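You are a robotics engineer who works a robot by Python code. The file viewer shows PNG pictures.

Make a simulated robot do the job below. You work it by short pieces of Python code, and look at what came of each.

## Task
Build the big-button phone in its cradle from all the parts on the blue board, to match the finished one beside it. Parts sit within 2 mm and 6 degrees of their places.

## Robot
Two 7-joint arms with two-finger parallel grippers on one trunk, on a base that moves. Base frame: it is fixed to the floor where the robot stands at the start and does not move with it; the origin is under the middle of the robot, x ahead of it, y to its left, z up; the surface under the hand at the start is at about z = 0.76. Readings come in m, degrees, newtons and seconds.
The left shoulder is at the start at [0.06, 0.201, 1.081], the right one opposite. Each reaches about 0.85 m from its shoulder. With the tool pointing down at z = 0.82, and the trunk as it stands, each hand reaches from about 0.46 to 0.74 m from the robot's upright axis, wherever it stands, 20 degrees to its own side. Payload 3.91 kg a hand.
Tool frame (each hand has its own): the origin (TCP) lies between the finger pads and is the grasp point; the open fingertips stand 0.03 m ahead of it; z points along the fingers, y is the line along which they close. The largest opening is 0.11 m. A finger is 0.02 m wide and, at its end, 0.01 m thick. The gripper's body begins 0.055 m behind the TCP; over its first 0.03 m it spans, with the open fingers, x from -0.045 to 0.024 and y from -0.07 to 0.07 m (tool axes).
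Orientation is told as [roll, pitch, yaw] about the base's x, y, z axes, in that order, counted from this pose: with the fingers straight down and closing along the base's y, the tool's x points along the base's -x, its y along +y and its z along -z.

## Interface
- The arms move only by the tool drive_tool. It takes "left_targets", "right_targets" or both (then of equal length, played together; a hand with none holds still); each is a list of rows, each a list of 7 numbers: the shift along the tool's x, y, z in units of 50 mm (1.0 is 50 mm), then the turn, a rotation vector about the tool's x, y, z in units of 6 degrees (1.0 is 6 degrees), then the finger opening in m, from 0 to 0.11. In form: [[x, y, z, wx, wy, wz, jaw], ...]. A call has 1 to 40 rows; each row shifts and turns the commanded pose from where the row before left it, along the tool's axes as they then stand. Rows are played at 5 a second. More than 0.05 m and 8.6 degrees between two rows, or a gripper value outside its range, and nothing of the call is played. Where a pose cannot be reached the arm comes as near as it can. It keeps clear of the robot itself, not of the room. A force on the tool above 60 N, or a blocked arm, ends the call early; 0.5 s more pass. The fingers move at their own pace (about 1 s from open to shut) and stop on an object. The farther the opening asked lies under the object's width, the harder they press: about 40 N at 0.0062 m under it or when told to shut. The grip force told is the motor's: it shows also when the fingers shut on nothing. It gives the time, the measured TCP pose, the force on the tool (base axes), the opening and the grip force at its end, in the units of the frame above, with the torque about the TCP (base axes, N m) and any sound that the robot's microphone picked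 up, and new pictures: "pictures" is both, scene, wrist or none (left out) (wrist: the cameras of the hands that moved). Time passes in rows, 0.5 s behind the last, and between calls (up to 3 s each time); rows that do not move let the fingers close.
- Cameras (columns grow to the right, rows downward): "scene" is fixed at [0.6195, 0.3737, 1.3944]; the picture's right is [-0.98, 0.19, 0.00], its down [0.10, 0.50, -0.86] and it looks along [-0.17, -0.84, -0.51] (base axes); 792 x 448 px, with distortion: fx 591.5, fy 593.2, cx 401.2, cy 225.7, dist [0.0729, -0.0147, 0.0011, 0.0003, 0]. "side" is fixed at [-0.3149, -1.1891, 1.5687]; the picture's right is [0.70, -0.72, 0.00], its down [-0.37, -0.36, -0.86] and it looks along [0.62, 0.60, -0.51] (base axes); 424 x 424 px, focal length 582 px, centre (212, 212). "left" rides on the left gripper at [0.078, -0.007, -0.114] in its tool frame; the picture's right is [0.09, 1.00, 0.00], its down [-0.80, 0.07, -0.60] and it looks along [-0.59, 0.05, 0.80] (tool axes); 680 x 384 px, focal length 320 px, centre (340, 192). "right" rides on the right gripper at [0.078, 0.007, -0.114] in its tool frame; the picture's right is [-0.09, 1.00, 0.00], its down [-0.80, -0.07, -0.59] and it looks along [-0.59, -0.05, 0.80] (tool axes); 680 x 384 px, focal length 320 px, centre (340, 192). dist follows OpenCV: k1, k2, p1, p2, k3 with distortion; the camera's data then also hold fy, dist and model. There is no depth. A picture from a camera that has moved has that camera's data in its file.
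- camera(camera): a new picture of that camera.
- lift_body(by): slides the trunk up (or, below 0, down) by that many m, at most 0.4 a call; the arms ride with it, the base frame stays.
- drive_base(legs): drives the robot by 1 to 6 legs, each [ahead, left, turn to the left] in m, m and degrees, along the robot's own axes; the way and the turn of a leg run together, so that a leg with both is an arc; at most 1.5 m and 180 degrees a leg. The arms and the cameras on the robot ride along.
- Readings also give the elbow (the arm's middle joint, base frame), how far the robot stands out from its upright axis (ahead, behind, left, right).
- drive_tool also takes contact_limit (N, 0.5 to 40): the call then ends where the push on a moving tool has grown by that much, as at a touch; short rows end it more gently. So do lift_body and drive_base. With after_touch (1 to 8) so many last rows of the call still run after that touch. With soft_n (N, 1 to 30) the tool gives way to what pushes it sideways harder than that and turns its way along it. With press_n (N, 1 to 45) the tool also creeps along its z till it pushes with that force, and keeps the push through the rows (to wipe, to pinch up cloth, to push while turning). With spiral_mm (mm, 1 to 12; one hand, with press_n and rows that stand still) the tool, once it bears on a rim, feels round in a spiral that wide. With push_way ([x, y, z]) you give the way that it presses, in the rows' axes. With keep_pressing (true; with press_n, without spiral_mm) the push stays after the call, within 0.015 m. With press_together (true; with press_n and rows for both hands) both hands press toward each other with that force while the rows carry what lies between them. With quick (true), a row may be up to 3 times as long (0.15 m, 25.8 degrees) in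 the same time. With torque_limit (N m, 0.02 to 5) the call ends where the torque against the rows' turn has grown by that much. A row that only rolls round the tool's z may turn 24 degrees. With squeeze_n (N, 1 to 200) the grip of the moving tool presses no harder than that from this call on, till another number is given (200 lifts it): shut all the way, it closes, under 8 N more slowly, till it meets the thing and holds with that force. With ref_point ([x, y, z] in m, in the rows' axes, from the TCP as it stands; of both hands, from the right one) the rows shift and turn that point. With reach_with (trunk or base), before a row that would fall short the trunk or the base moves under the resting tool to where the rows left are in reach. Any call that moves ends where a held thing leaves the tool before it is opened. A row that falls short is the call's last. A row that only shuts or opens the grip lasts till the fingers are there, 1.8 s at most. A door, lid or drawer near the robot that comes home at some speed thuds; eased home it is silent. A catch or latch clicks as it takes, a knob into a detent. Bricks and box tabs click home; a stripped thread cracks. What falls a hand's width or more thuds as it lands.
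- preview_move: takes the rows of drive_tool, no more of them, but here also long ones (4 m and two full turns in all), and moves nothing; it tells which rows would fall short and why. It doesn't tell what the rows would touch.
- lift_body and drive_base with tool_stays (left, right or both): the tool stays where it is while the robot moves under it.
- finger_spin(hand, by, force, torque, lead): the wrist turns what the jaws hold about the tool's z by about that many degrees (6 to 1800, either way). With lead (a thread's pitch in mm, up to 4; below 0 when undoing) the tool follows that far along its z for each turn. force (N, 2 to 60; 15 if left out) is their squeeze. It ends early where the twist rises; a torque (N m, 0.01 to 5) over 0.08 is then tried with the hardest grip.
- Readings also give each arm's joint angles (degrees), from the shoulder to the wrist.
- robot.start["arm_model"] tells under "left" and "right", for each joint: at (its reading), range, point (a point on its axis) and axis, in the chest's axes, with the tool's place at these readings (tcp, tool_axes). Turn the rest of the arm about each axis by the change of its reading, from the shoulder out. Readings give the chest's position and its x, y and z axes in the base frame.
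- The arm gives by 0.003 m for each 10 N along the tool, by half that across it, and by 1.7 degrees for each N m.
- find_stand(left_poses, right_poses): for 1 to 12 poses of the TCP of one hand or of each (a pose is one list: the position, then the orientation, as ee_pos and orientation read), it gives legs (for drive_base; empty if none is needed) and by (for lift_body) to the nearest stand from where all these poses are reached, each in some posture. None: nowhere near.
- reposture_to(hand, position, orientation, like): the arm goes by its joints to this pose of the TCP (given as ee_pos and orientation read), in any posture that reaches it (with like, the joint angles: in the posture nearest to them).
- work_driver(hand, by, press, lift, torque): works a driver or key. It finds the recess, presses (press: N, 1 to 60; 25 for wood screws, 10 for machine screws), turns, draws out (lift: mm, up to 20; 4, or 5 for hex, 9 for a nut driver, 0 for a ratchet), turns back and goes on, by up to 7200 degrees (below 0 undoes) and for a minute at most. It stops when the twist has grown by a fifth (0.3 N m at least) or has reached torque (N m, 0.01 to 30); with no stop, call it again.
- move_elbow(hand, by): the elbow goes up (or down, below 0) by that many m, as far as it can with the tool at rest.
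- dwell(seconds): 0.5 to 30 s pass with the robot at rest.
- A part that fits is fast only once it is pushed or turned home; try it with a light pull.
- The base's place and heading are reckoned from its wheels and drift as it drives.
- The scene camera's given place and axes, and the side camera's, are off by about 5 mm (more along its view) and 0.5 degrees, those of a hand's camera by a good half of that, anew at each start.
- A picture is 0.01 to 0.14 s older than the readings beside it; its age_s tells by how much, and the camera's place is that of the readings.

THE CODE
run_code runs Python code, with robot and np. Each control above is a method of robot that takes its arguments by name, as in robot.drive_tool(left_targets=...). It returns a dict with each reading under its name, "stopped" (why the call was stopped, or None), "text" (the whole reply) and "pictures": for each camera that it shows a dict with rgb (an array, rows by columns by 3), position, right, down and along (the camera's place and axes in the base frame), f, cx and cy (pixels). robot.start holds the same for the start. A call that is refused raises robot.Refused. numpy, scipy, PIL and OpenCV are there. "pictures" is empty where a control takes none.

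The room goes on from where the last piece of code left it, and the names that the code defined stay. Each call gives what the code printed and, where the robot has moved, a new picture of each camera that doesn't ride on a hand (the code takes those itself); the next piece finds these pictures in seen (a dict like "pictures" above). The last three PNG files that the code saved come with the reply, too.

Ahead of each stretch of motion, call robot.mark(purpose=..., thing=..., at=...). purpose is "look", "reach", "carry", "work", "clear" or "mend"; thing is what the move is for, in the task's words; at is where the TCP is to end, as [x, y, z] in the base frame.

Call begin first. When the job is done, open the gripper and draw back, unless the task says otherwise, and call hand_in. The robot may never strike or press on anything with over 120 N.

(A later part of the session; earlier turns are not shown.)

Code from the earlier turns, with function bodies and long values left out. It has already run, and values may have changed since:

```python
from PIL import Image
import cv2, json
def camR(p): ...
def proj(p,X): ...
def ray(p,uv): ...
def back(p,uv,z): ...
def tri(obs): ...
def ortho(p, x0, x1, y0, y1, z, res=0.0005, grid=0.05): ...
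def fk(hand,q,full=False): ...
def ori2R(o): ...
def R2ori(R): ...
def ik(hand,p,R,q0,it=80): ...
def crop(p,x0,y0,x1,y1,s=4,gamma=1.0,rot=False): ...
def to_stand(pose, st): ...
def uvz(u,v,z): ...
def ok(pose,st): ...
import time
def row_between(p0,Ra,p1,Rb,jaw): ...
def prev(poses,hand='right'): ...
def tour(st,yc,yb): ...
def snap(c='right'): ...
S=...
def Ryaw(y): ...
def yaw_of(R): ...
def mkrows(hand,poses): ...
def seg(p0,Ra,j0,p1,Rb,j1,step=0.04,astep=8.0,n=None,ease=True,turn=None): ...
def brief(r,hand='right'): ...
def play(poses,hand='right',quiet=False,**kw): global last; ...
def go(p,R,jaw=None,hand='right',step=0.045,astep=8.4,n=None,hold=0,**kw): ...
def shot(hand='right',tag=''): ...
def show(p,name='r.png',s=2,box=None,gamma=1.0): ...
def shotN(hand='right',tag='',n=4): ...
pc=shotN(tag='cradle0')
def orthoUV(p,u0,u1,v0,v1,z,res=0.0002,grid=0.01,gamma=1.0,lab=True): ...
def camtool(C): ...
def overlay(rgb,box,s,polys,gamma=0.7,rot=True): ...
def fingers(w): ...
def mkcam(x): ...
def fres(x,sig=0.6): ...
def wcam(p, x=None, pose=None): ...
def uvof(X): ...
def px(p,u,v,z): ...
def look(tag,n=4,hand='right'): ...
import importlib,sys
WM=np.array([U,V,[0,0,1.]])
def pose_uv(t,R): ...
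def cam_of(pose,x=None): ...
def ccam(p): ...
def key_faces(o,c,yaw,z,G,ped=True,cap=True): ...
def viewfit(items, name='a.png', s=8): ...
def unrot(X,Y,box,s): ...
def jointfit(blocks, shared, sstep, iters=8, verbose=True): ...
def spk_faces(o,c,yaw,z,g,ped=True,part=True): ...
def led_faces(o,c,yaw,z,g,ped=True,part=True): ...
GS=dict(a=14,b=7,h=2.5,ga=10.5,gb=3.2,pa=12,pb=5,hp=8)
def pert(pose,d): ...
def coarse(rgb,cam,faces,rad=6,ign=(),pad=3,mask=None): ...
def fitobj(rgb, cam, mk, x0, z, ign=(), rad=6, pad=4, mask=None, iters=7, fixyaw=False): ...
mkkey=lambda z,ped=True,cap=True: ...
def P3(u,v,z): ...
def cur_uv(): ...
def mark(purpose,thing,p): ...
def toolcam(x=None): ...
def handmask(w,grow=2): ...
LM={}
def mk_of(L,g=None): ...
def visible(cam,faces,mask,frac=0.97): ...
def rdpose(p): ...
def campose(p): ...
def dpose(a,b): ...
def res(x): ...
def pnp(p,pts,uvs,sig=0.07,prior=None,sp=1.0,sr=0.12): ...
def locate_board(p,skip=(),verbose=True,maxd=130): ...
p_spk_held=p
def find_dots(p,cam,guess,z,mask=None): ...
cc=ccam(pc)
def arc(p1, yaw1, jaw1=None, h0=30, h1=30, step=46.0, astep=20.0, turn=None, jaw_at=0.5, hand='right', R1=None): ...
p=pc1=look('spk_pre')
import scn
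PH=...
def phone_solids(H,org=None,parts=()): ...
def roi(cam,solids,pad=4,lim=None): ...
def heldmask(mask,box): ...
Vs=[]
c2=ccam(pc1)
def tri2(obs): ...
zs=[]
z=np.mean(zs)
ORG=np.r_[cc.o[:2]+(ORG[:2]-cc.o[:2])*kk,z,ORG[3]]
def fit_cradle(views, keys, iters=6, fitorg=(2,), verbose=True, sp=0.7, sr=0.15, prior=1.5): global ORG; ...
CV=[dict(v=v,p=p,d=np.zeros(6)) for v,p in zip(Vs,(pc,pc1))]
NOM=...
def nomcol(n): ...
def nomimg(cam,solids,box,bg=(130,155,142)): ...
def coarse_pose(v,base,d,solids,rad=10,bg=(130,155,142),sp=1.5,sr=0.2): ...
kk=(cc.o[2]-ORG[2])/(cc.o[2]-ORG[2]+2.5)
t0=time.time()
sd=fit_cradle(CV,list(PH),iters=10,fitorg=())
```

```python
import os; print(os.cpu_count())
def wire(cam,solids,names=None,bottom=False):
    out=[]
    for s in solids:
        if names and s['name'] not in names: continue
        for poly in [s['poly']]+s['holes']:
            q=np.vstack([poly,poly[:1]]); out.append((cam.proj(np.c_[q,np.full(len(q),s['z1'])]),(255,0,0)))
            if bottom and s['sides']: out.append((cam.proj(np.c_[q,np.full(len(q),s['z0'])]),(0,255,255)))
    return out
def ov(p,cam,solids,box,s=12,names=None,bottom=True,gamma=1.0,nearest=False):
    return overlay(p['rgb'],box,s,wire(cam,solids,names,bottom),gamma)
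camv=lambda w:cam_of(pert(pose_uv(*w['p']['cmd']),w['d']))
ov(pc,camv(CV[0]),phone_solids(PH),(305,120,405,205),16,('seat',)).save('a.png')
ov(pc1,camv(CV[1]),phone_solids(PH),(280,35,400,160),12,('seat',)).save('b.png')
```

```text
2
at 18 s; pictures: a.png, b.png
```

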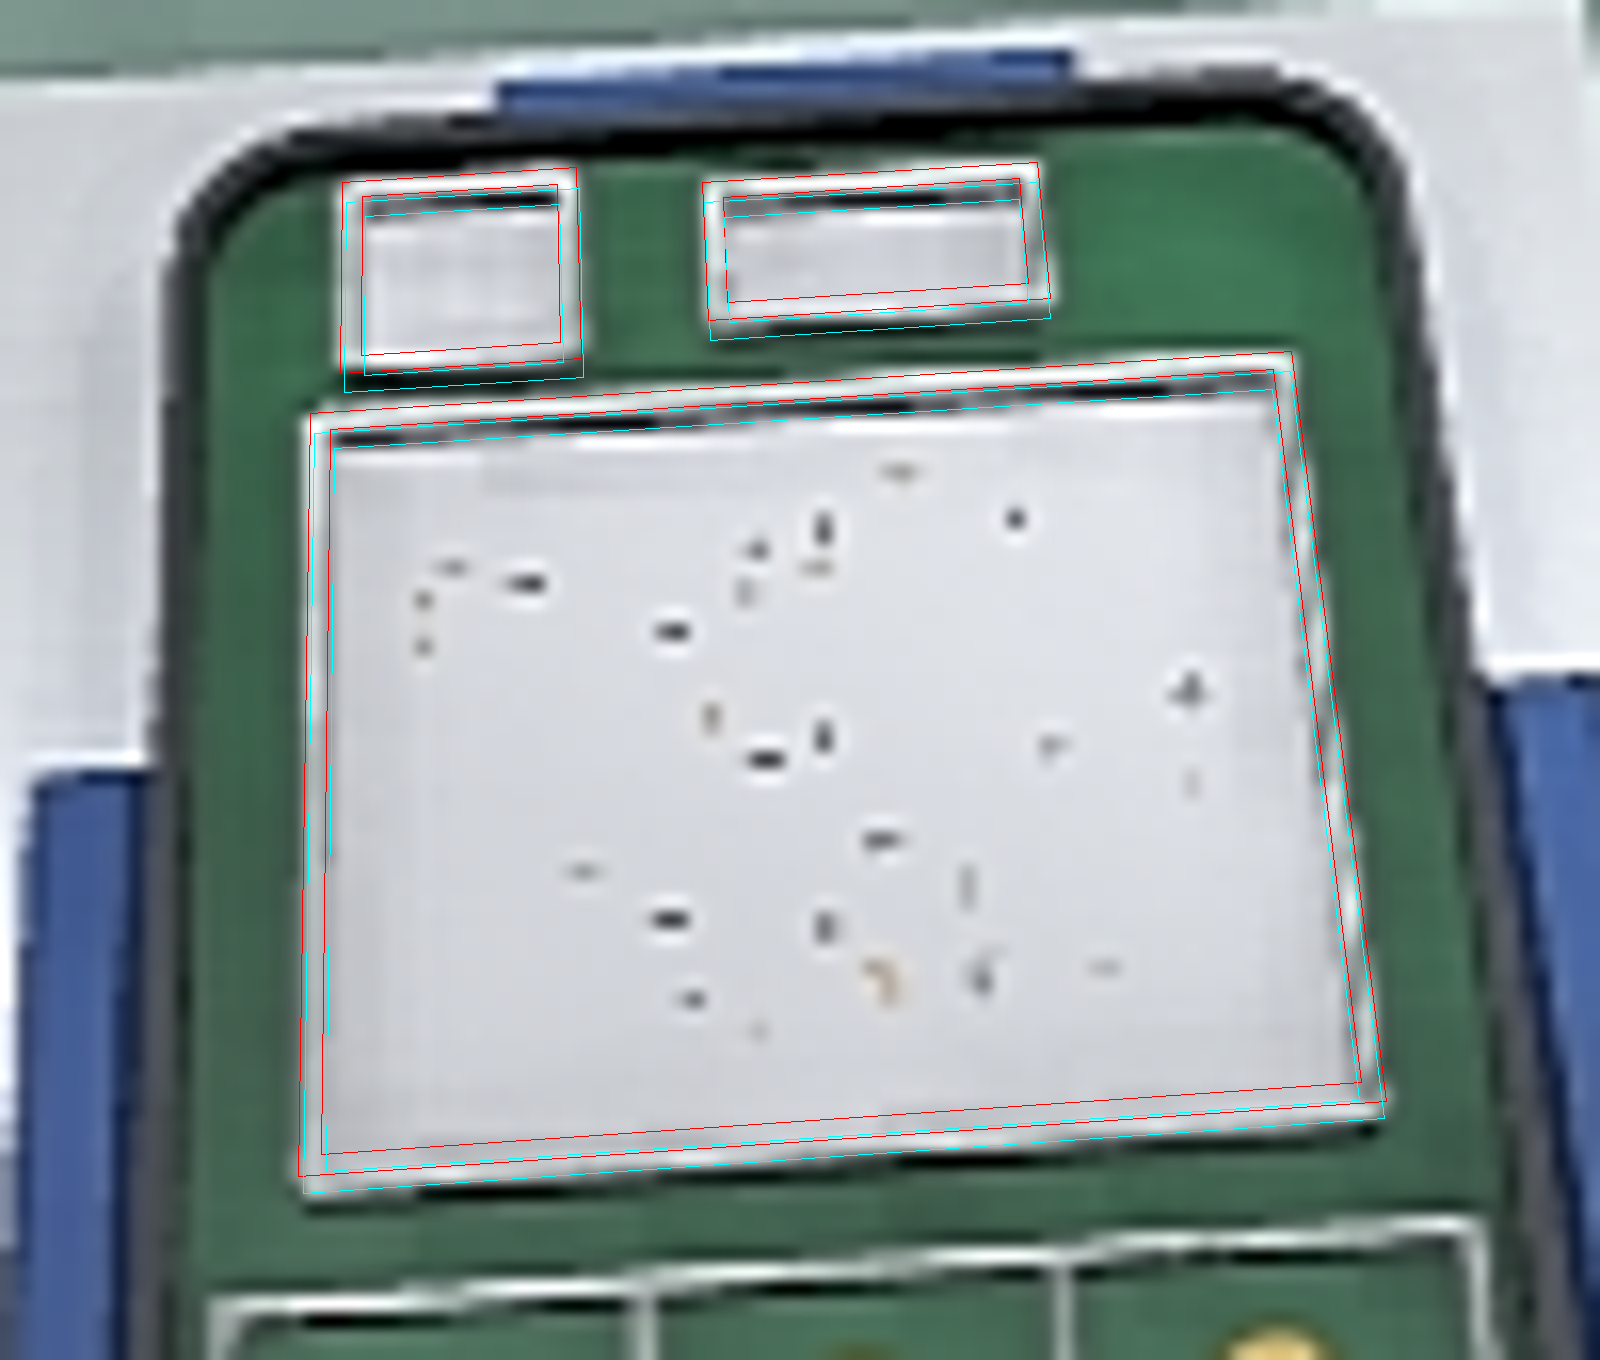

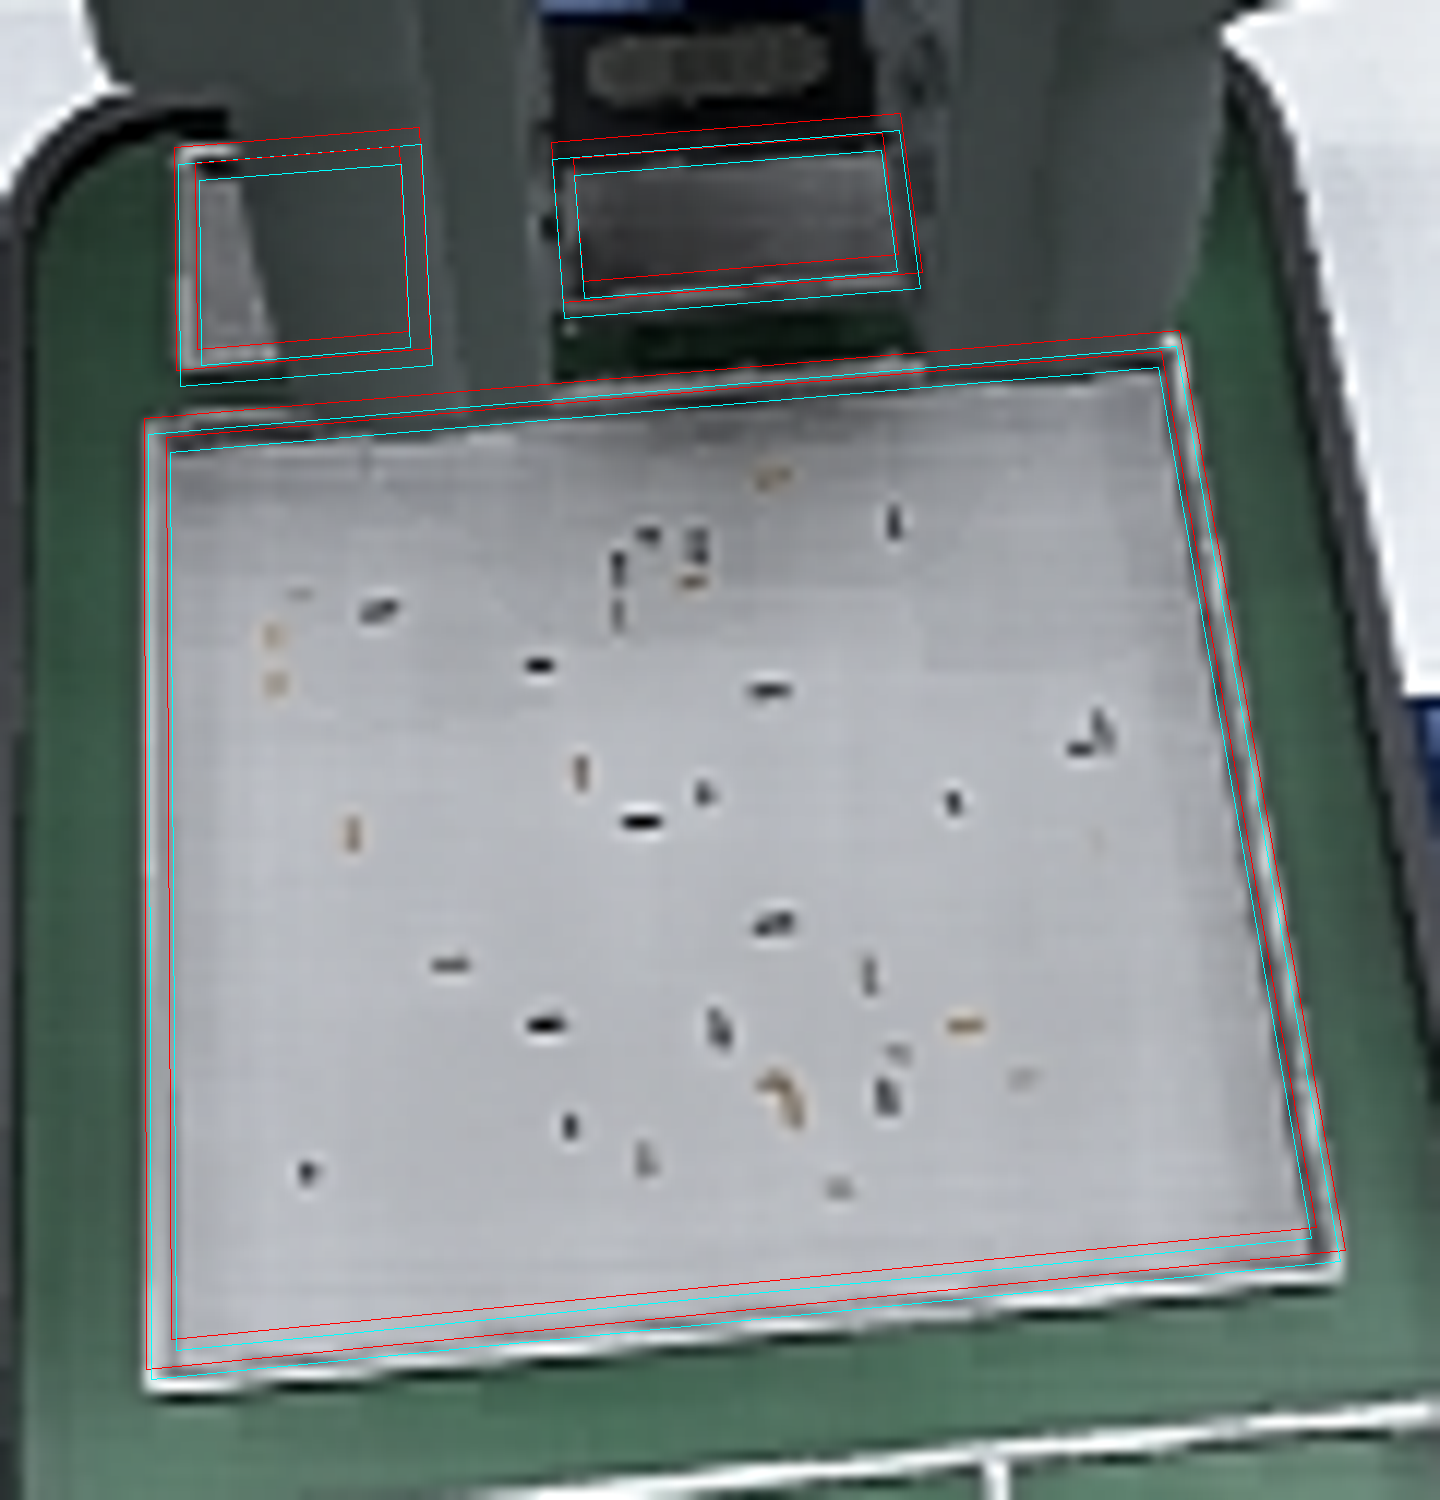

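```python
src=open('scn.py').read()
src=src.replace("s.I=rgb[y0:y1,x0:x1].astype(np.float32);","s.RGB=rgb[y0:y1,x0:x1].astype(np.float32); s.I=(s.RGB@np.array([0.299,0.587,0.114],np.float32))[...,None];")
src=src.replace("T=20; sig=0.4; sharp=0.5","T=20; sig=0.4; sharp=0.5; ss=1.0; ridge=1.0")
src=src.replace("a=cv2.GaussianBlur(a,(0,0),s.sig); return a+s.sharp*(a-cv2.GaussianBlur(a,(0,0),1.0))","sh=a.shape; a=cv2.GaussianBlur(a,(5,5),s.sig); return (a+s.sharp*(a-cv2.GaussianBlur(a,(0,0),s.ss))).reshape(sh)")
src=src.replace("C=np.linalg.solve(H+0.3*np.eye(K),g+0.3*cg)","M0=A@cg; gain=((M0*w*Y).sum(1)+3e4)/((M0*w*M0).sum(1)+3e4); C=np.linalg.solve(H+s.ridge*np.eye(K),g+s.ridge*cg[None]*gain[:,None,:])")
src=src.replace("@s.A+0.3*np.eye(s.K)","@s.A+s.ridge*np.eye(s.K)")
open('scn.py','w').write(src); importlib.reload(scn); from scn import *
import inspect
def coarse_pose(v,base,d,solids,rad=10,bg=(130,155,142),sp=1.5,sr=0.2,sched=(2.0,1.2,0.8)):
    d=np.array(d,float); m=v.mask
    def hp(a,s):
        f=lambda x,s:cv2.GaussianBlur(x*m[...,None],(0,0),s)/(cv2.GaussianBlur(m,(0,0),s)[...,None]+1e-3)
        return (f(a,s)-f(a,4*s))*m[...,None]
    def mod(d): return nomimg(cam_of(pert(base,d)),solids,v.box,bg)
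    if rad:
        I=np.pad(hp(v.RGB,1.2),((rad,rad),(rad,rad),(0,0))); M=hp(mod(d),1.2)
        cr=cv2.matchTemplate(I.astype(np.float32),M.astype(np.float32),cv2.TM_CCORR); iy,ix=np.unravel_index(cr.argmax(),cr.shape)
        cam=cam_of(pert(base,d)); c=np.array([(v.box[0]+v.box[2])/2,(v.box[1]+v.box[3])/2]); z=solids[0]['z1']+6
        d[:3]+=cam.back(c,z)-cam.back(c+[ix-rad,iy-rad],z)
    for s in sched:
        I=hp(v.RGB,s); M=hp(mod(d),s); st=np.array([0.3]*3+[0.1]*3)
        J=np.stack([(hp(mod(d+np.eye(6)[k]*st[k]),s)-hp(mod(d-np.eye(6)[k]*st[k]),s))/(2*st[k]) for k in range(6)],-1).reshape(-1,6)
        a=(I*M).sum()/(M*M).sum(); E=(I-a*M).ravel(); w=1/(1+(E/25)**2); J=J*a; pw=np.r_[[1/sp**2]*3,[1/sr**2]*3]; S0=(60*s)**2
        d=d+np.linalg.solve((J.T*w)@J/S0+np.diag(pw),(J.T*w)@E/S0-pw*d)
    return d,(I*M).sum()/np.sqrt((I*I).sum()*(M*M).sum())
for w in CV: w['v']=View(w['p']['rgb'],w['v'].box,handmask(w['p']['w']) if w['p'] is pc else heldmask(handmask(pc1['w']),(320,144,360,164)))
PH.update(dL=40.5,dx=56.3,sw=0.8,dy=0,kx=84.6,kL=8.6,bw=5.0,zbar=-1.5)
CV[1]['d']+=[0.3,0,0,0,0,0]
from scipy.optimize import minimize
def cst(x):
    View.sig,View.sharp,View.ss=x; return CV[0]['v'].fitcol(camv(CV[0]),phone_solids(PH))
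o=minimize(cst,[0.4,0.8,1.0],method='Nelder-Mead',options=dict(maxfev=70)); print(o.x,o.fun,cst([0.4,0.5,1.0])); cst(o.x)
t0=time.time()
fit_cradle(CV,[],iters=4,fitorg=(),verbose=False)
sd=fit_cradle(CV,[k for k in PH if k not in ('pu','pv','dy')],iters=10,fitorg=(),sp=1.2,sr=0.25); print(time.time()-t0)
print({k:round(float(v),2) for k,v in PH.items()})
Image.fromarray(CV[0]['v'].picture(3)).save('a.png'); Image.fromarray(CV[1]['v'].picture(2)).save('b.png')
```

```text
Traceback (most recent call last):
  File "code33", line 8, in <module>
    open('scn.py','w').write(src); importlib.reload(scn); from scn import *
                                   ~~~~~~~~~~~~~~~~^^^^^
ImportError: module scn not in sys.modules
at 18 s; pictures: none, as the robot has not moved
```

```python
exec(open('scn.py').read().replace('from vis import *',''),globals())
def coarse_pose(v,base,d,solids,rad=10,bg=(130,155,142),sp=1.5,sr=0.2,sched=(2.0,1.2,0.8)):
    d=np.array(d,float); m=v.mask
    def hp(a,s):
        f=lambda x,s:cv2.GaussianBlur(x*m[...,None],(0,0),s)/(cv2.GaussianBlur(m,(0,0),s)[...,None]+1e-3)
        return (f(a,s)-f(a,4*s))*m[...,None]
    def mod(d): return nomimg(cam_of(pert(base,d)),solids,v.box,bg)
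    if rad:
        I=np.pad(hp(v.RGB,1.2),((rad,rad),(rad,rad),(0,0))); M=hp(mod(d),1.2)
        cr=cv2.matchTemplate(I.astype(np.float32),M.astype(np.float32),cv2.TM_CCORR); iy,ix=np.unravel_index(cr.argmax(),cr.shape)
        cam=cam_of(pert(base,d)); c=np.array([(v.box[0]+v.box[2])/2,(v.box[1]+v.box[3])/2]); z=solids[0]['z1']+6
        d[:3]+=cam.back(c,z)-cam.back(c+[ix-rad,iy-rad],z)
    for s in sched:
        I=hp(v.RGB,s); M=hp(mod(d),s); st=np.array([0.3]*3+[0.1]*3)
        J=np.stack([(hp(mod(d+np.eye(6)[k]*st[k]),s)-hp(mod(d-np.eye(6)[k]*st[k]),s))/(2*st[k]) for k in range(6)],-1).reshape(-1,6)
        a=(I*M).sum()/(M*M).sum(); E=(I-a*M).ravel(); w=1/(1+(E/25)**2); J=J*a; pw=np.r_[[1/sp**2]*3,[1/sr**2]*3]; S0=(60*s)**2
        d=d+np.linalg.solve((J.T*w)@J/S0+np.diag(pw),(J.T*w)@E/S0-pw*d)
    return d,(I*M).sum()/np.sqrt((I*I).sum()*(M*M).sum())
for w in CV: w['v']=View(w['p']['rgb'],w['v'].box,handmask(w['p']['w']) if w['p'] is pc else heldmask(handmask(pc1['w']),(320,144,360,164)))
PH.update(dL=40.5,dx=56.3,sw=0.8,dy=0,kx=84.6,kL=8.6,bw=5.0,zbar=-1.5)
CV[1]['d']+=[0.3,0,0,0,0,0]
from scipy.optimize import minimize
def cst(x):
    View.sig,View.sharp,View.ss=x; return CV[0]['v'].fitcol(camv(CV[0]),phone_solids(PH))
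o=minimize(cst,[0.4,0.8,1.0],method='Nelder-Mead',options=dict(maxfev=70)); print(o.x,o.fun,cst([0.4,0.5,1.0])); cst(o.x)
t0=time.time()
fit_cradle(CV,[],iters=4,fitorg=(),verbose=False)
sd=fit_cradle(CV,[k for k in PH if k not in ('pu','pv','dy')],iters=10,fitorg=(),sp=1.2,sr=0.25); print(time.time()-t0)
print({k:round(float(v),2) for k,v in PH.items()})
Image.fromarray(CV[0]['v'].picture(3)).save('a.png'); Image.fromarray(CV[1]['v'].picture(2)).save('b.png')
```

```text
[0.44698897 1.0850923  0.64933586] 0.5757403137360821 0.5778335928916931
0 [0.57, 0.648] [ 361.61 -254.8   775.79   -0.96] [[-0.31, 0.28, 0.09, -0.18, -0.2, -0.06], [-0.87, 1.83, 0.29, -0.28, -0.23, -0.09]]
1 [0.543, 0.597] [ 361.61 -254.8   775.79   -0.96] [[-0.3, 0.3, 0.05, -0.19, -0.2, -0.06], [-0.87, 1.84, 0.27, -0.3, -0.24, -0.1]]
2 [0.521, 0.548] [ 361.61 -254.8   775.79   -0.96] [[-0.29, 0.31, 0.05, -0.2, -0.19, -0.07], [-0.86, 1.86, 0.24, -0.3, -0.23, -0.09]]
3 [0.506, 0.521] [ 361.61 -254.8   775.79   -0.96] [[-0.29, 0.32, 0.03, -0.2, -0.19, -0.07], [-0.85, 1.86, 0.21, -0.32, -0.21, -0.09]]
4 [0.502, 0.517] [ 361.61 -254.8   775.79   -0.96] [[-0.29, 0.34, 0.01, -0.21, -0.2, -0.07], [-0.83, 1.87, 0.2, -0.32, -0.19, -0.08]]
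5 [0.489, 0.509] [ 361.61 -254.8   775.79   -0.96] [[-0.27, 0.34, -0.02, -0.21, -0.19, -0.07], [-0.82, 1.87, 0.18, -0.32, -0.18, -0.08]]
6 [0.483, 0.495] [ 361.61 -254.8   775.79   -0.96] [[-0.26, 0.34, -0.01, -0.21, -0.18, -0.07], [-0.82, 1.88, 0.2, -0.33, -0.17, -0.08]]
7 [0.478, 0.494] [ 361.61 -254.8   775.79   -0.96] [[-0.24, 0.34, -0.03, -0.21, -0.18, -0.07], [-0.81, 1.89, 0.2, -0.34, -0.16, -0.08]]
8 [0.483, 0.49] [ 361.61 -254.8   775.79   -0.96] [[-0.23, 0.35, -0.03, -0.22, -0.17, -0.06], [-0.8, 1.89, 0.2, -0.34, -0.14, -0.08]]
9 [0.477, 0.491] [ 361.61 -254.8   775.79   -0.96] [[-0.22, 0.35, -0.04, -0.22, -0.16, -0.06], [-0.79, 1.91, 0.19, -0.35, -0.13, -0.08]]
67.17462706565857
{'pu': 12.5, 'pv': 17.49, 'tw': 0.63, 'hw': 1.34, 'rd': 2.59, 'cx': 28.23, 'L': 129.79, 'Wd': 59.6, 'rs': 8.03, 'ts': 1.52, 'zr': 2.59, 'dx': 56.23, 'dy': 0.0, 'dL': 40.23, 'dW': 46.37, 'sw': 0.88, 'hs': 1.8, 'zf': 0.34, 'kx': 84.28, 'ky': -3.92, 'kL': 8.56, 'kW': 16.34, 'lx': 84.29, 'ly': 16.03, 'lL': 11.28, 'zp': -7.04, 'pL': 152.47, 'pW': 83.46, 'zt': -15.47, 'zbar': -2.82, 'bw': 5.86, 'bL': 64.45, 'bW': 29.42, 'bg': 0.54, 'ty': 53.92, 'zbo': -12.63, 'rb': 4.72, 'tL': 22.75, 'tW': 21.43}
at 18 s; pictures: a.png, b.png
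```

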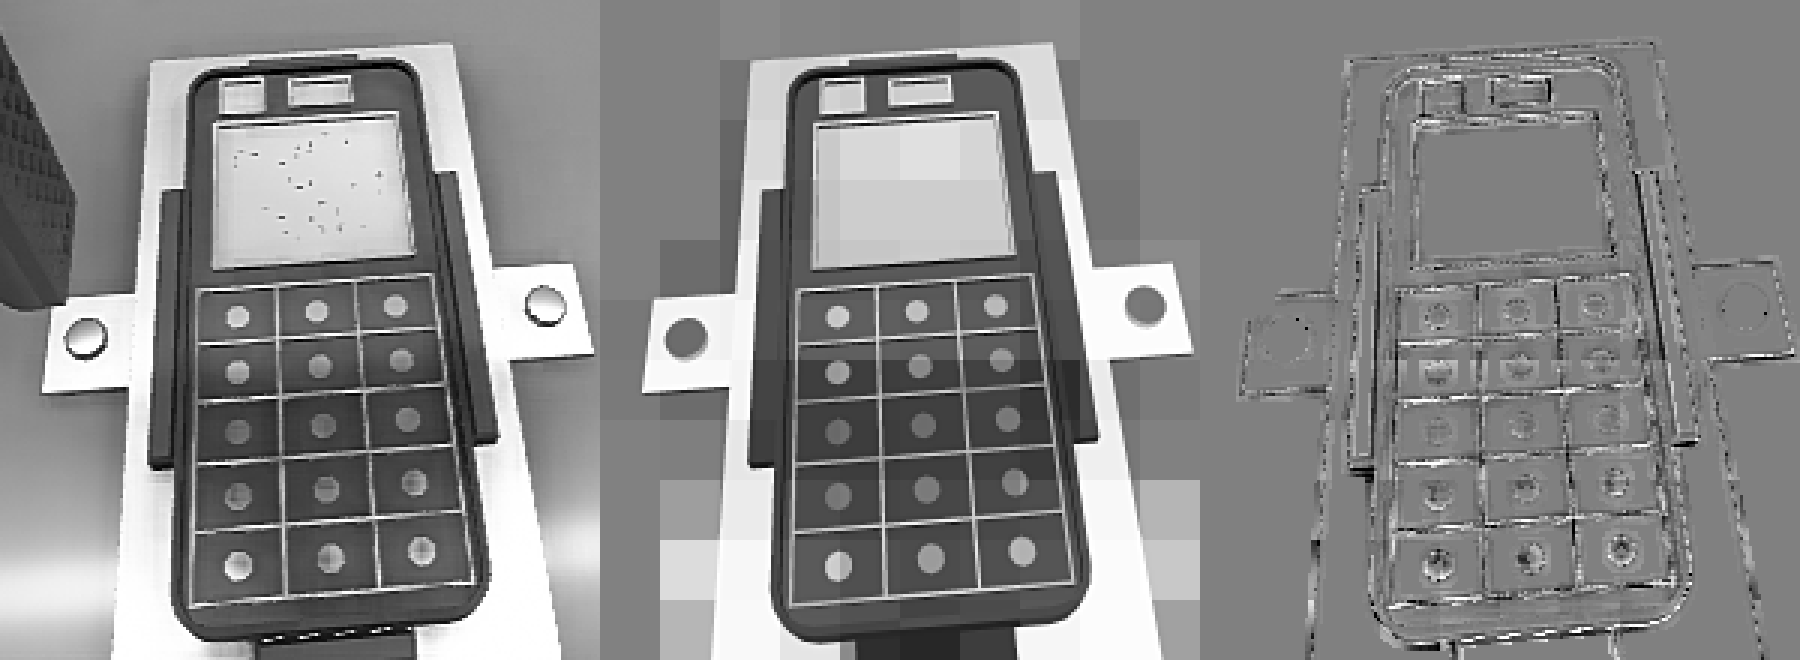

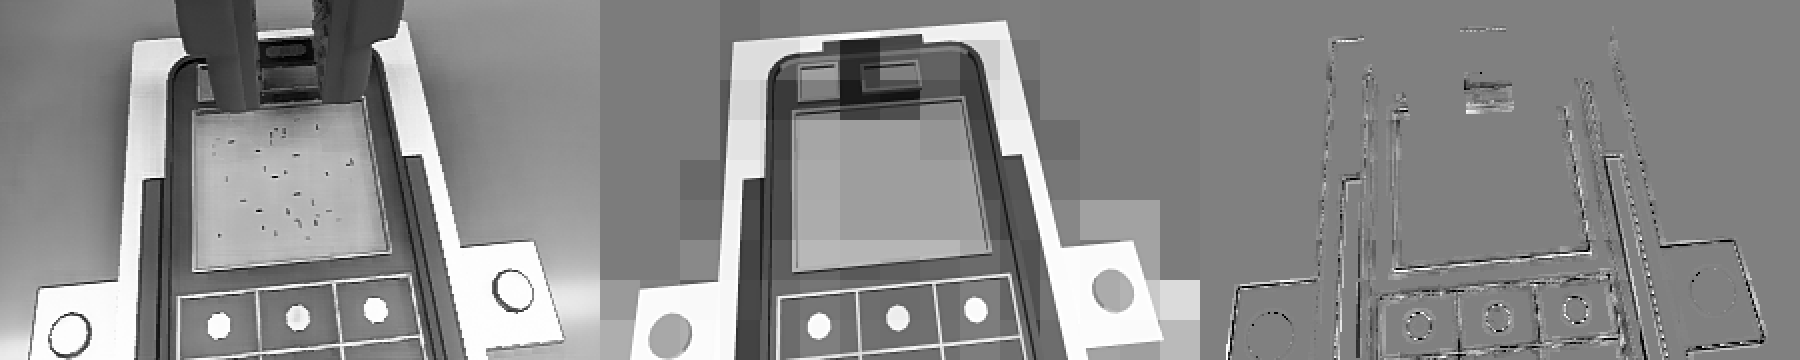

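```python
RT=WM@Ryaw(-20)   # tool aligned with the uv frame
def hcam(): return cam_of((np.zeros(3),RT))
def to_world(pose,X): return pose[0]+pose[1]@RT.T@np.asarray(X,float)
def to_hand(pose,X): return RT@pose[1].T@(np.asarray(X,float)-pose[0])
def yawuv(pose): M=pose[1]@RT.T; return np.degrees(np.arctan2(M[1,0],M[0,0]))
ps_=p_spk_held['pose']; h0=to_hand(ps_,[*LM['spk']['x'][:2],LM['spk']['z']]); print('expected',h0,LM['spk']['x'][2]-yawuv(ps_))
items=[]
for p in (p_spk_held,pc1):
    m=handmask(p['w'],0)
    x,it=fitobj(p['rgb'],hcam(),lambda o,x:flat(place(rect(GS['gb'],GS['ga'],GS['gb']/2-0.01),x,x[2]),h0[2]+0.05,'g'),[h0[0],h0[1],0],h0[2],rad=2,pad=2,mask=m); print(x); items.append(it)
x,it=fitobj(p_spk_held['rgb'],hcam(),lambda o,x:spk_faces(o,x,x[2],h0[2],GS),[h0[0],h0[1],0],h0[2],rad=0,pad=3,mask=m); print(x); items.append(it)
viewfit(items,'a.png',12)
pose1=pert(pose_uv(*pc1['cmd']),CV[1]['d']); print(pose1[0],yawuv(pose1))
def seat_xy(x,y): return place(np.array([[x,y]]),ORG[:2],ORG[3])[0]
print('seat',seat_xy(PH['kx'],PH['ky']),'part now',to_world(pose1,[x[0],x[1],h0[2]-GS['h']]))
```

```text
expected [  5.06469928   0.35558833 -28.29927978] -0.45497437276584196
[ 4.98063559  0.04417905 -0.46499934]
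[ 4.94234923  0.06145156 -0.26432933]
[ 4.94286228 -0.18847151 -0.67279924]
[ 438.07117252 -258.29486522  824.18973434] -1.076507842686397
seat [ 445.80902788 -260.12971508] part now [ 443.07974691 -258.76492168  793.71734474]
at 18 s; pictures: a.png
```

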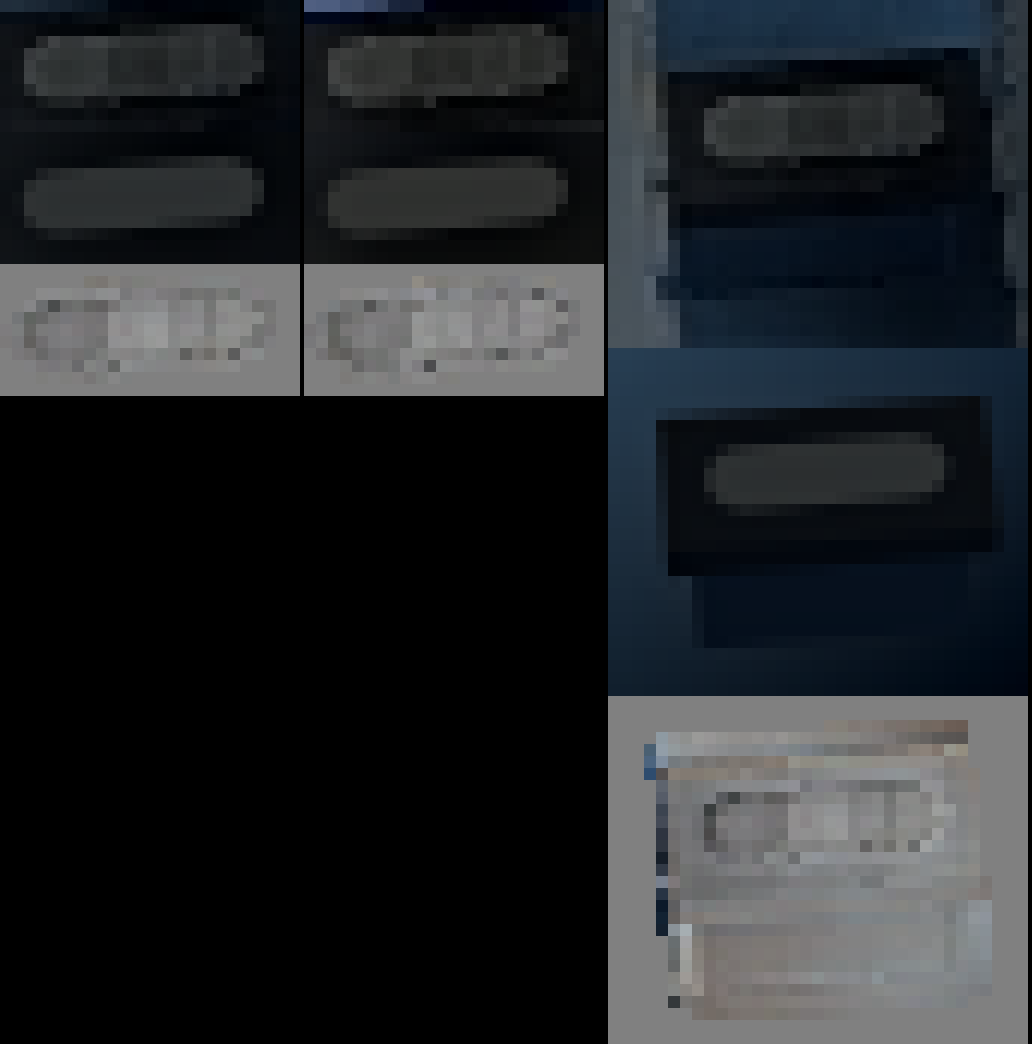

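```python
PARTS=[]   # solids of what has been set in
def solidmask(cam,solids,grow=2):
    m=np.zeros((384,680),np.uint8)
    for s in solids:
        X=np.vstack([np.c_[s['poly'],np.full(len(s['poly']),z)] for z in (s['z0'],s['z1'])])
        cv2.fillConvexPoly(m,cv2.convexHull(np.round(cam.proj(X)).astype(np.int32)),1)
    return 1-cv2.dilate(m,np.ones((2*grow+1,2*grow+1),np.uint8)).astype(np.float32)
def fine_pose(v,base,d,solids,iters=5,sp=1.5,sr=0.25):
    d=np.array(d,float); pw=np.r_[[1/sp**2]*3,[1/sr**2]*3]; S0=25.**2
    fn=lambda x:(cam_of(pert(base,x)),solids)
    for it in range(iters):
        c=v.fitcol(*fn(d)); A,b=v.normal(fn,d,[0.15]*3+[0.05]*3)
        dd=np.linalg.solve(A/S0+np.diag(pw),b/S0-pw*d); d=d+1.4*dd
        if np.abs(dd[:3]).max()<0.015 and np.abs(dd[3:]).max()<0.01: break
    return d,v.fitcol(*fn(d))
DEV=np.zeros(6)
def locate_cradle(p,held=(),d0=None,rad=8,verbose=True,parts=None):
    base=pose_uv(*p['cmd']); so=phone_solids(PH,None,PARTS if parts is None else parts)
    m=handmask(p['w'])*(solidmask(hcam(),held) if len(held) else 1)
    v=View(p['rgb'],roi(cam_of(base),so,6),m)
    d,n=coarse_pose(v,base,np.zeros(6) if d0 is None else d0,so,rad=rad,sched=(1.5,0.8))
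    d,c=fine_pose(v,base,d,so,iters=7)
    p['pose']=pert(base,d); p['d']=d; p['view']=v; p['parts']=list(PARTS if parts is None else parts); p['held']=list(held)
    if verbose: print(p['tag'],'true',p['pose'][0].round(2),'dev',d.round(2),'ncc %.2f cost %.2f'%(n,c))
    return p['pose']
HELD=dict(x=np.array([4.95,0.03,-0.2]),top=-28.3,bot=-30.5)
HELD['solids']=[solid(place(rect(6.4,13.9),HELD['x'],0),-30.5,-28.3,'spk')]
def held_err(pose,txy,tyaw=None):
    X=to_world(pose,[HELD['x'][0],HELD['x'][1],HELD['bot']]); tyaw=ORG[3] if tyaw is None else tyaw
    return np.r_[np.array(txy)-X[:2],X[2]-ORG[2],(tyaw-(yawuv(pose)+HELD['x'][2])+180)%360-180]
txy=seat_xy(PH['kx'],PH['ky']); e=held_err(pose1,txy); print(e)
c=cur_uv()+[e[0],e[1],3.4-e[2]]; Ry=Ryaw(yaw_of(S['right']['R'])+e[3])
mark('carry','earpiece',P3(*(c-[0,0,3])))
r=go(P3(*c),Ry,n=5,hold=1)
p=look('spk_hover'); t0=time.time(); pose=locate_cradle(p,HELD['solids'],CV[1]['d']); print(time.time()-t0,held_err(pose,txy))
ov(p,cam_of(pose),phone_solids(PH),(290,110,400,185),14,('seat',),gamma=0.6).save('a.png'); Image.fromarray(p['view'].picture(2)).save('b.png')
```

```text
[ 2.71800498 -1.58300237 17.91144984  0.31650784]
t 18.9 pos [ 0.3238 -0.3964  0.8111] err mm [-1.6  0.6  1.6] ori [-0.2, 0.1, -20.7] F [-0.2, -0.9, -0.9] w 0.0135 g 6.2 | stop: None ["right joints allow a turn about the tool's z of: [270.0, -210.0]"]
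spk_hover true [ 440.73 -260.62  810.21] dev [-0.85  1.16  0.72 -0.45 -0.1   0.13] ncc 0.84 cost 0.53
3.797177314758301 [ 0.07349351  0.75121264  3.92571833 -0.20769984]
at 19 s; pictures: scene, side, a.png
```

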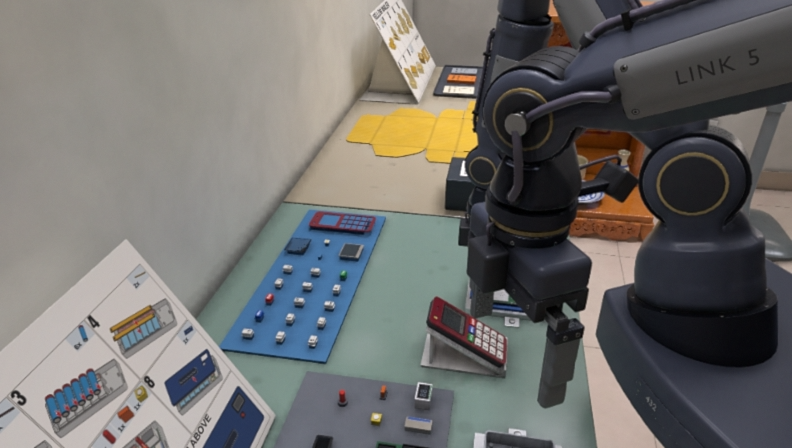

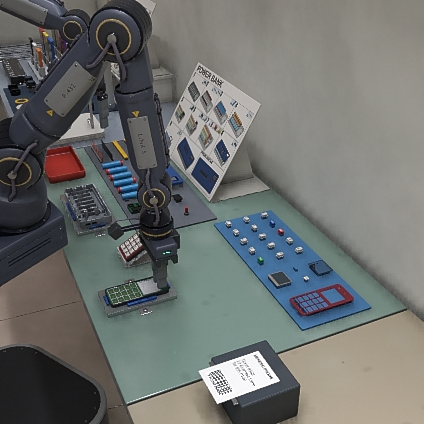

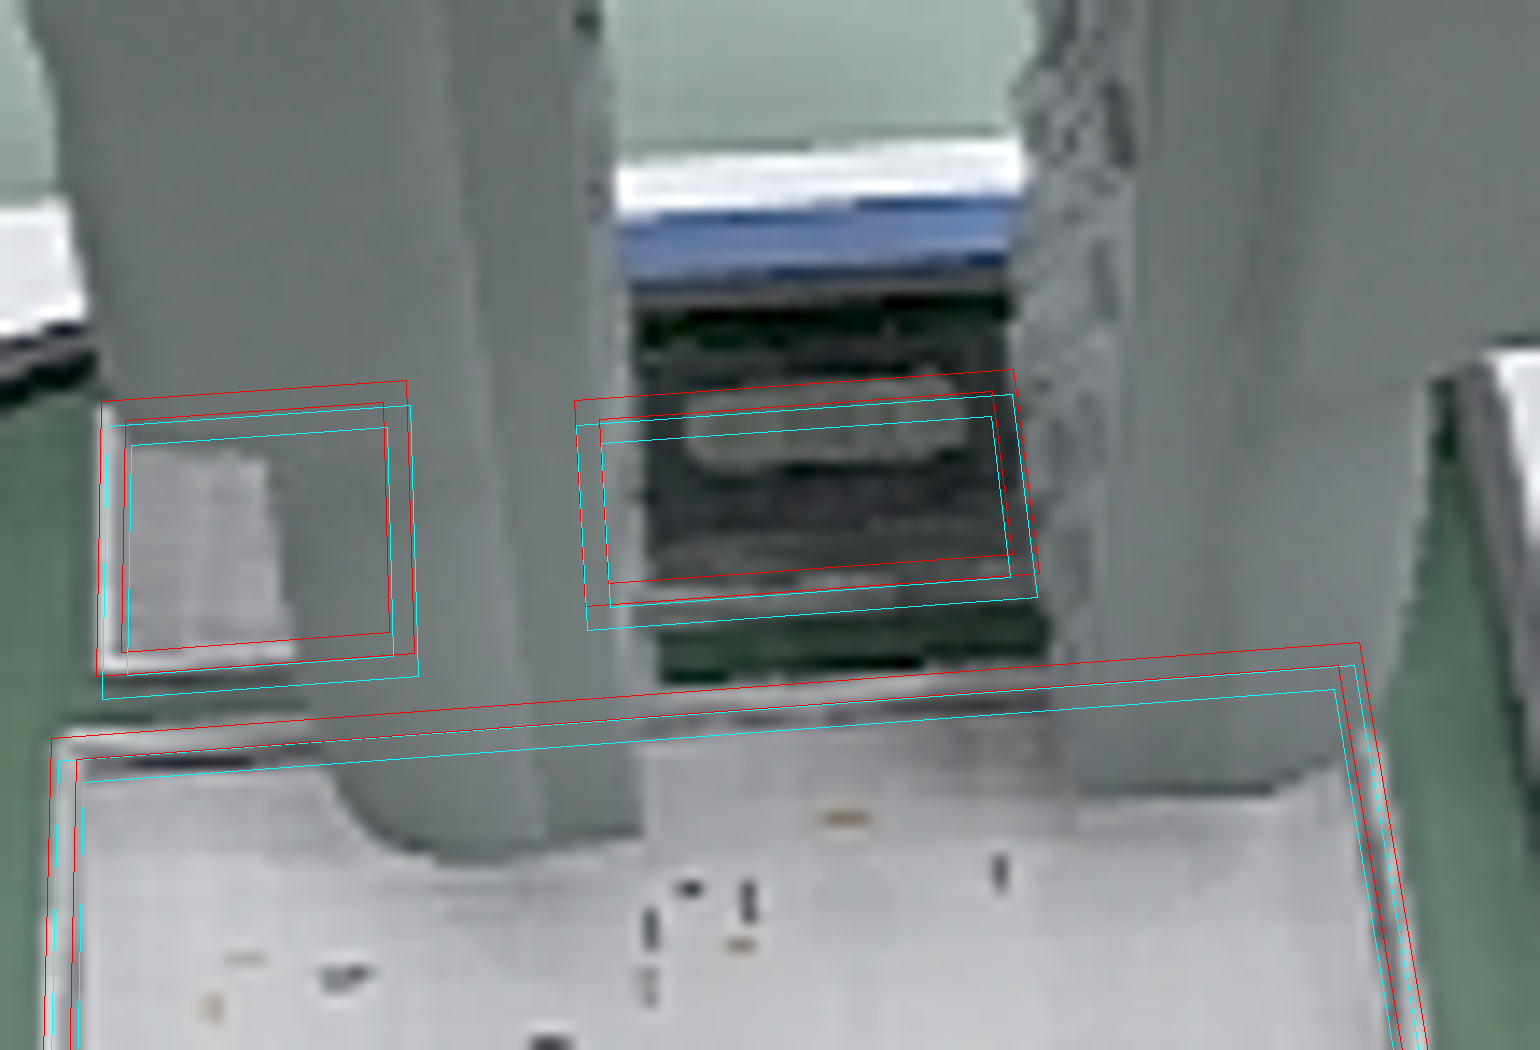

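```python
p_h1=p
e=held_err(pose,txy); c=cur_uv()+[e[0],e[1],2.7-e[2]]; Ry=Ryaw(yaw_of(S['right']['R'])+e[3])
r=go(P3(*c),Ry,n=2,hold=1)
p=p_h2=look('spk_hover2'); pose=locate_cradle(p,HELD['solids'],p_h1['d'],rad=3); print(held_err(pose,txy))
```

```text
t 19.6 pos [ 0.324  -0.3962  0.8108] err mm [-1.7  0.1  2.5] ori [-0.2, 0.1, -20.7] F [-0.3, -1.2, 1.0] w 0.0134 g 6.7 | stop: None ["right joints allow a turn about the tool's z of: [270.0, -210.0]"]
spk_hover2 true [ 440.91 -260.36  809.86] dev [-0.74  0.68  1.6  -0.61 -0.2   0.28] ncc 0.83 cost 0.51
[-0.16173319  0.57075439  3.59294851 -0.14804507]
at 20 s; pictures: scene, side
```

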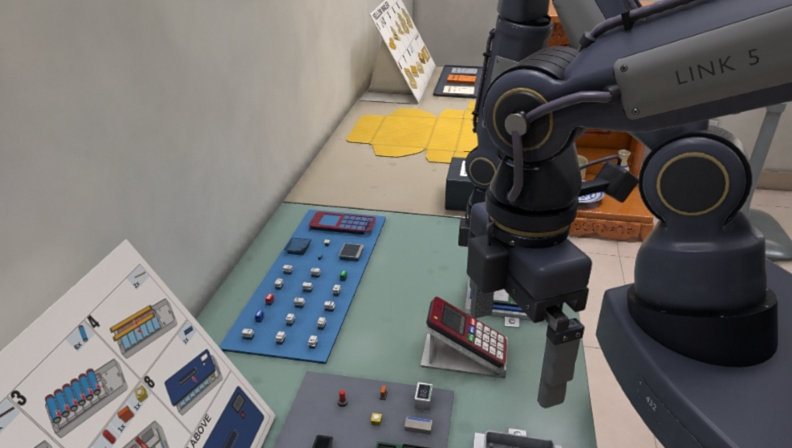

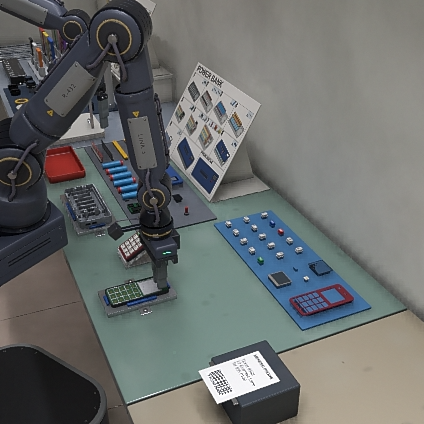

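```python
r=robot.dwell(seconds=1.0); last=r; print(r['right_contact_force'],r['right_torque'],r['right_ee_pos'],r['right_orientation'],r['left_contact_force'])
p=p_h3=look('spk_hover3'); pose=locate_cradle(p,HELD['solids'],p_h2['d'],rad=0); print(held_err(pose,txy))
im=Image.new('RGB',(1540,1400)); im.paste(crop(p_h1,290,115,400,165,14,0.6,True),(0,0)); im.paste(crop(p,290,115,400,165,14,0.6,True),(0,700)); im.save('a.png')
```

```text
[-0.5, -1.2, 0.7] [0.01, -0.01, -0.04] [0.324, -0.396, 0.8108] [-0.2, 0.1, -20.7] [0.9, 0.5, 0.4]
spk_hover3 true [ 440.79 -260.31  809.92] dev [-0.86  0.72  1.66 -0.41 -0.26  0.33] ncc 0.83 cost 0.52
[-0.06540679  0.41867071  3.65670829 -0.19964205]
at 21 s; pictures: scene, side, a.png
```

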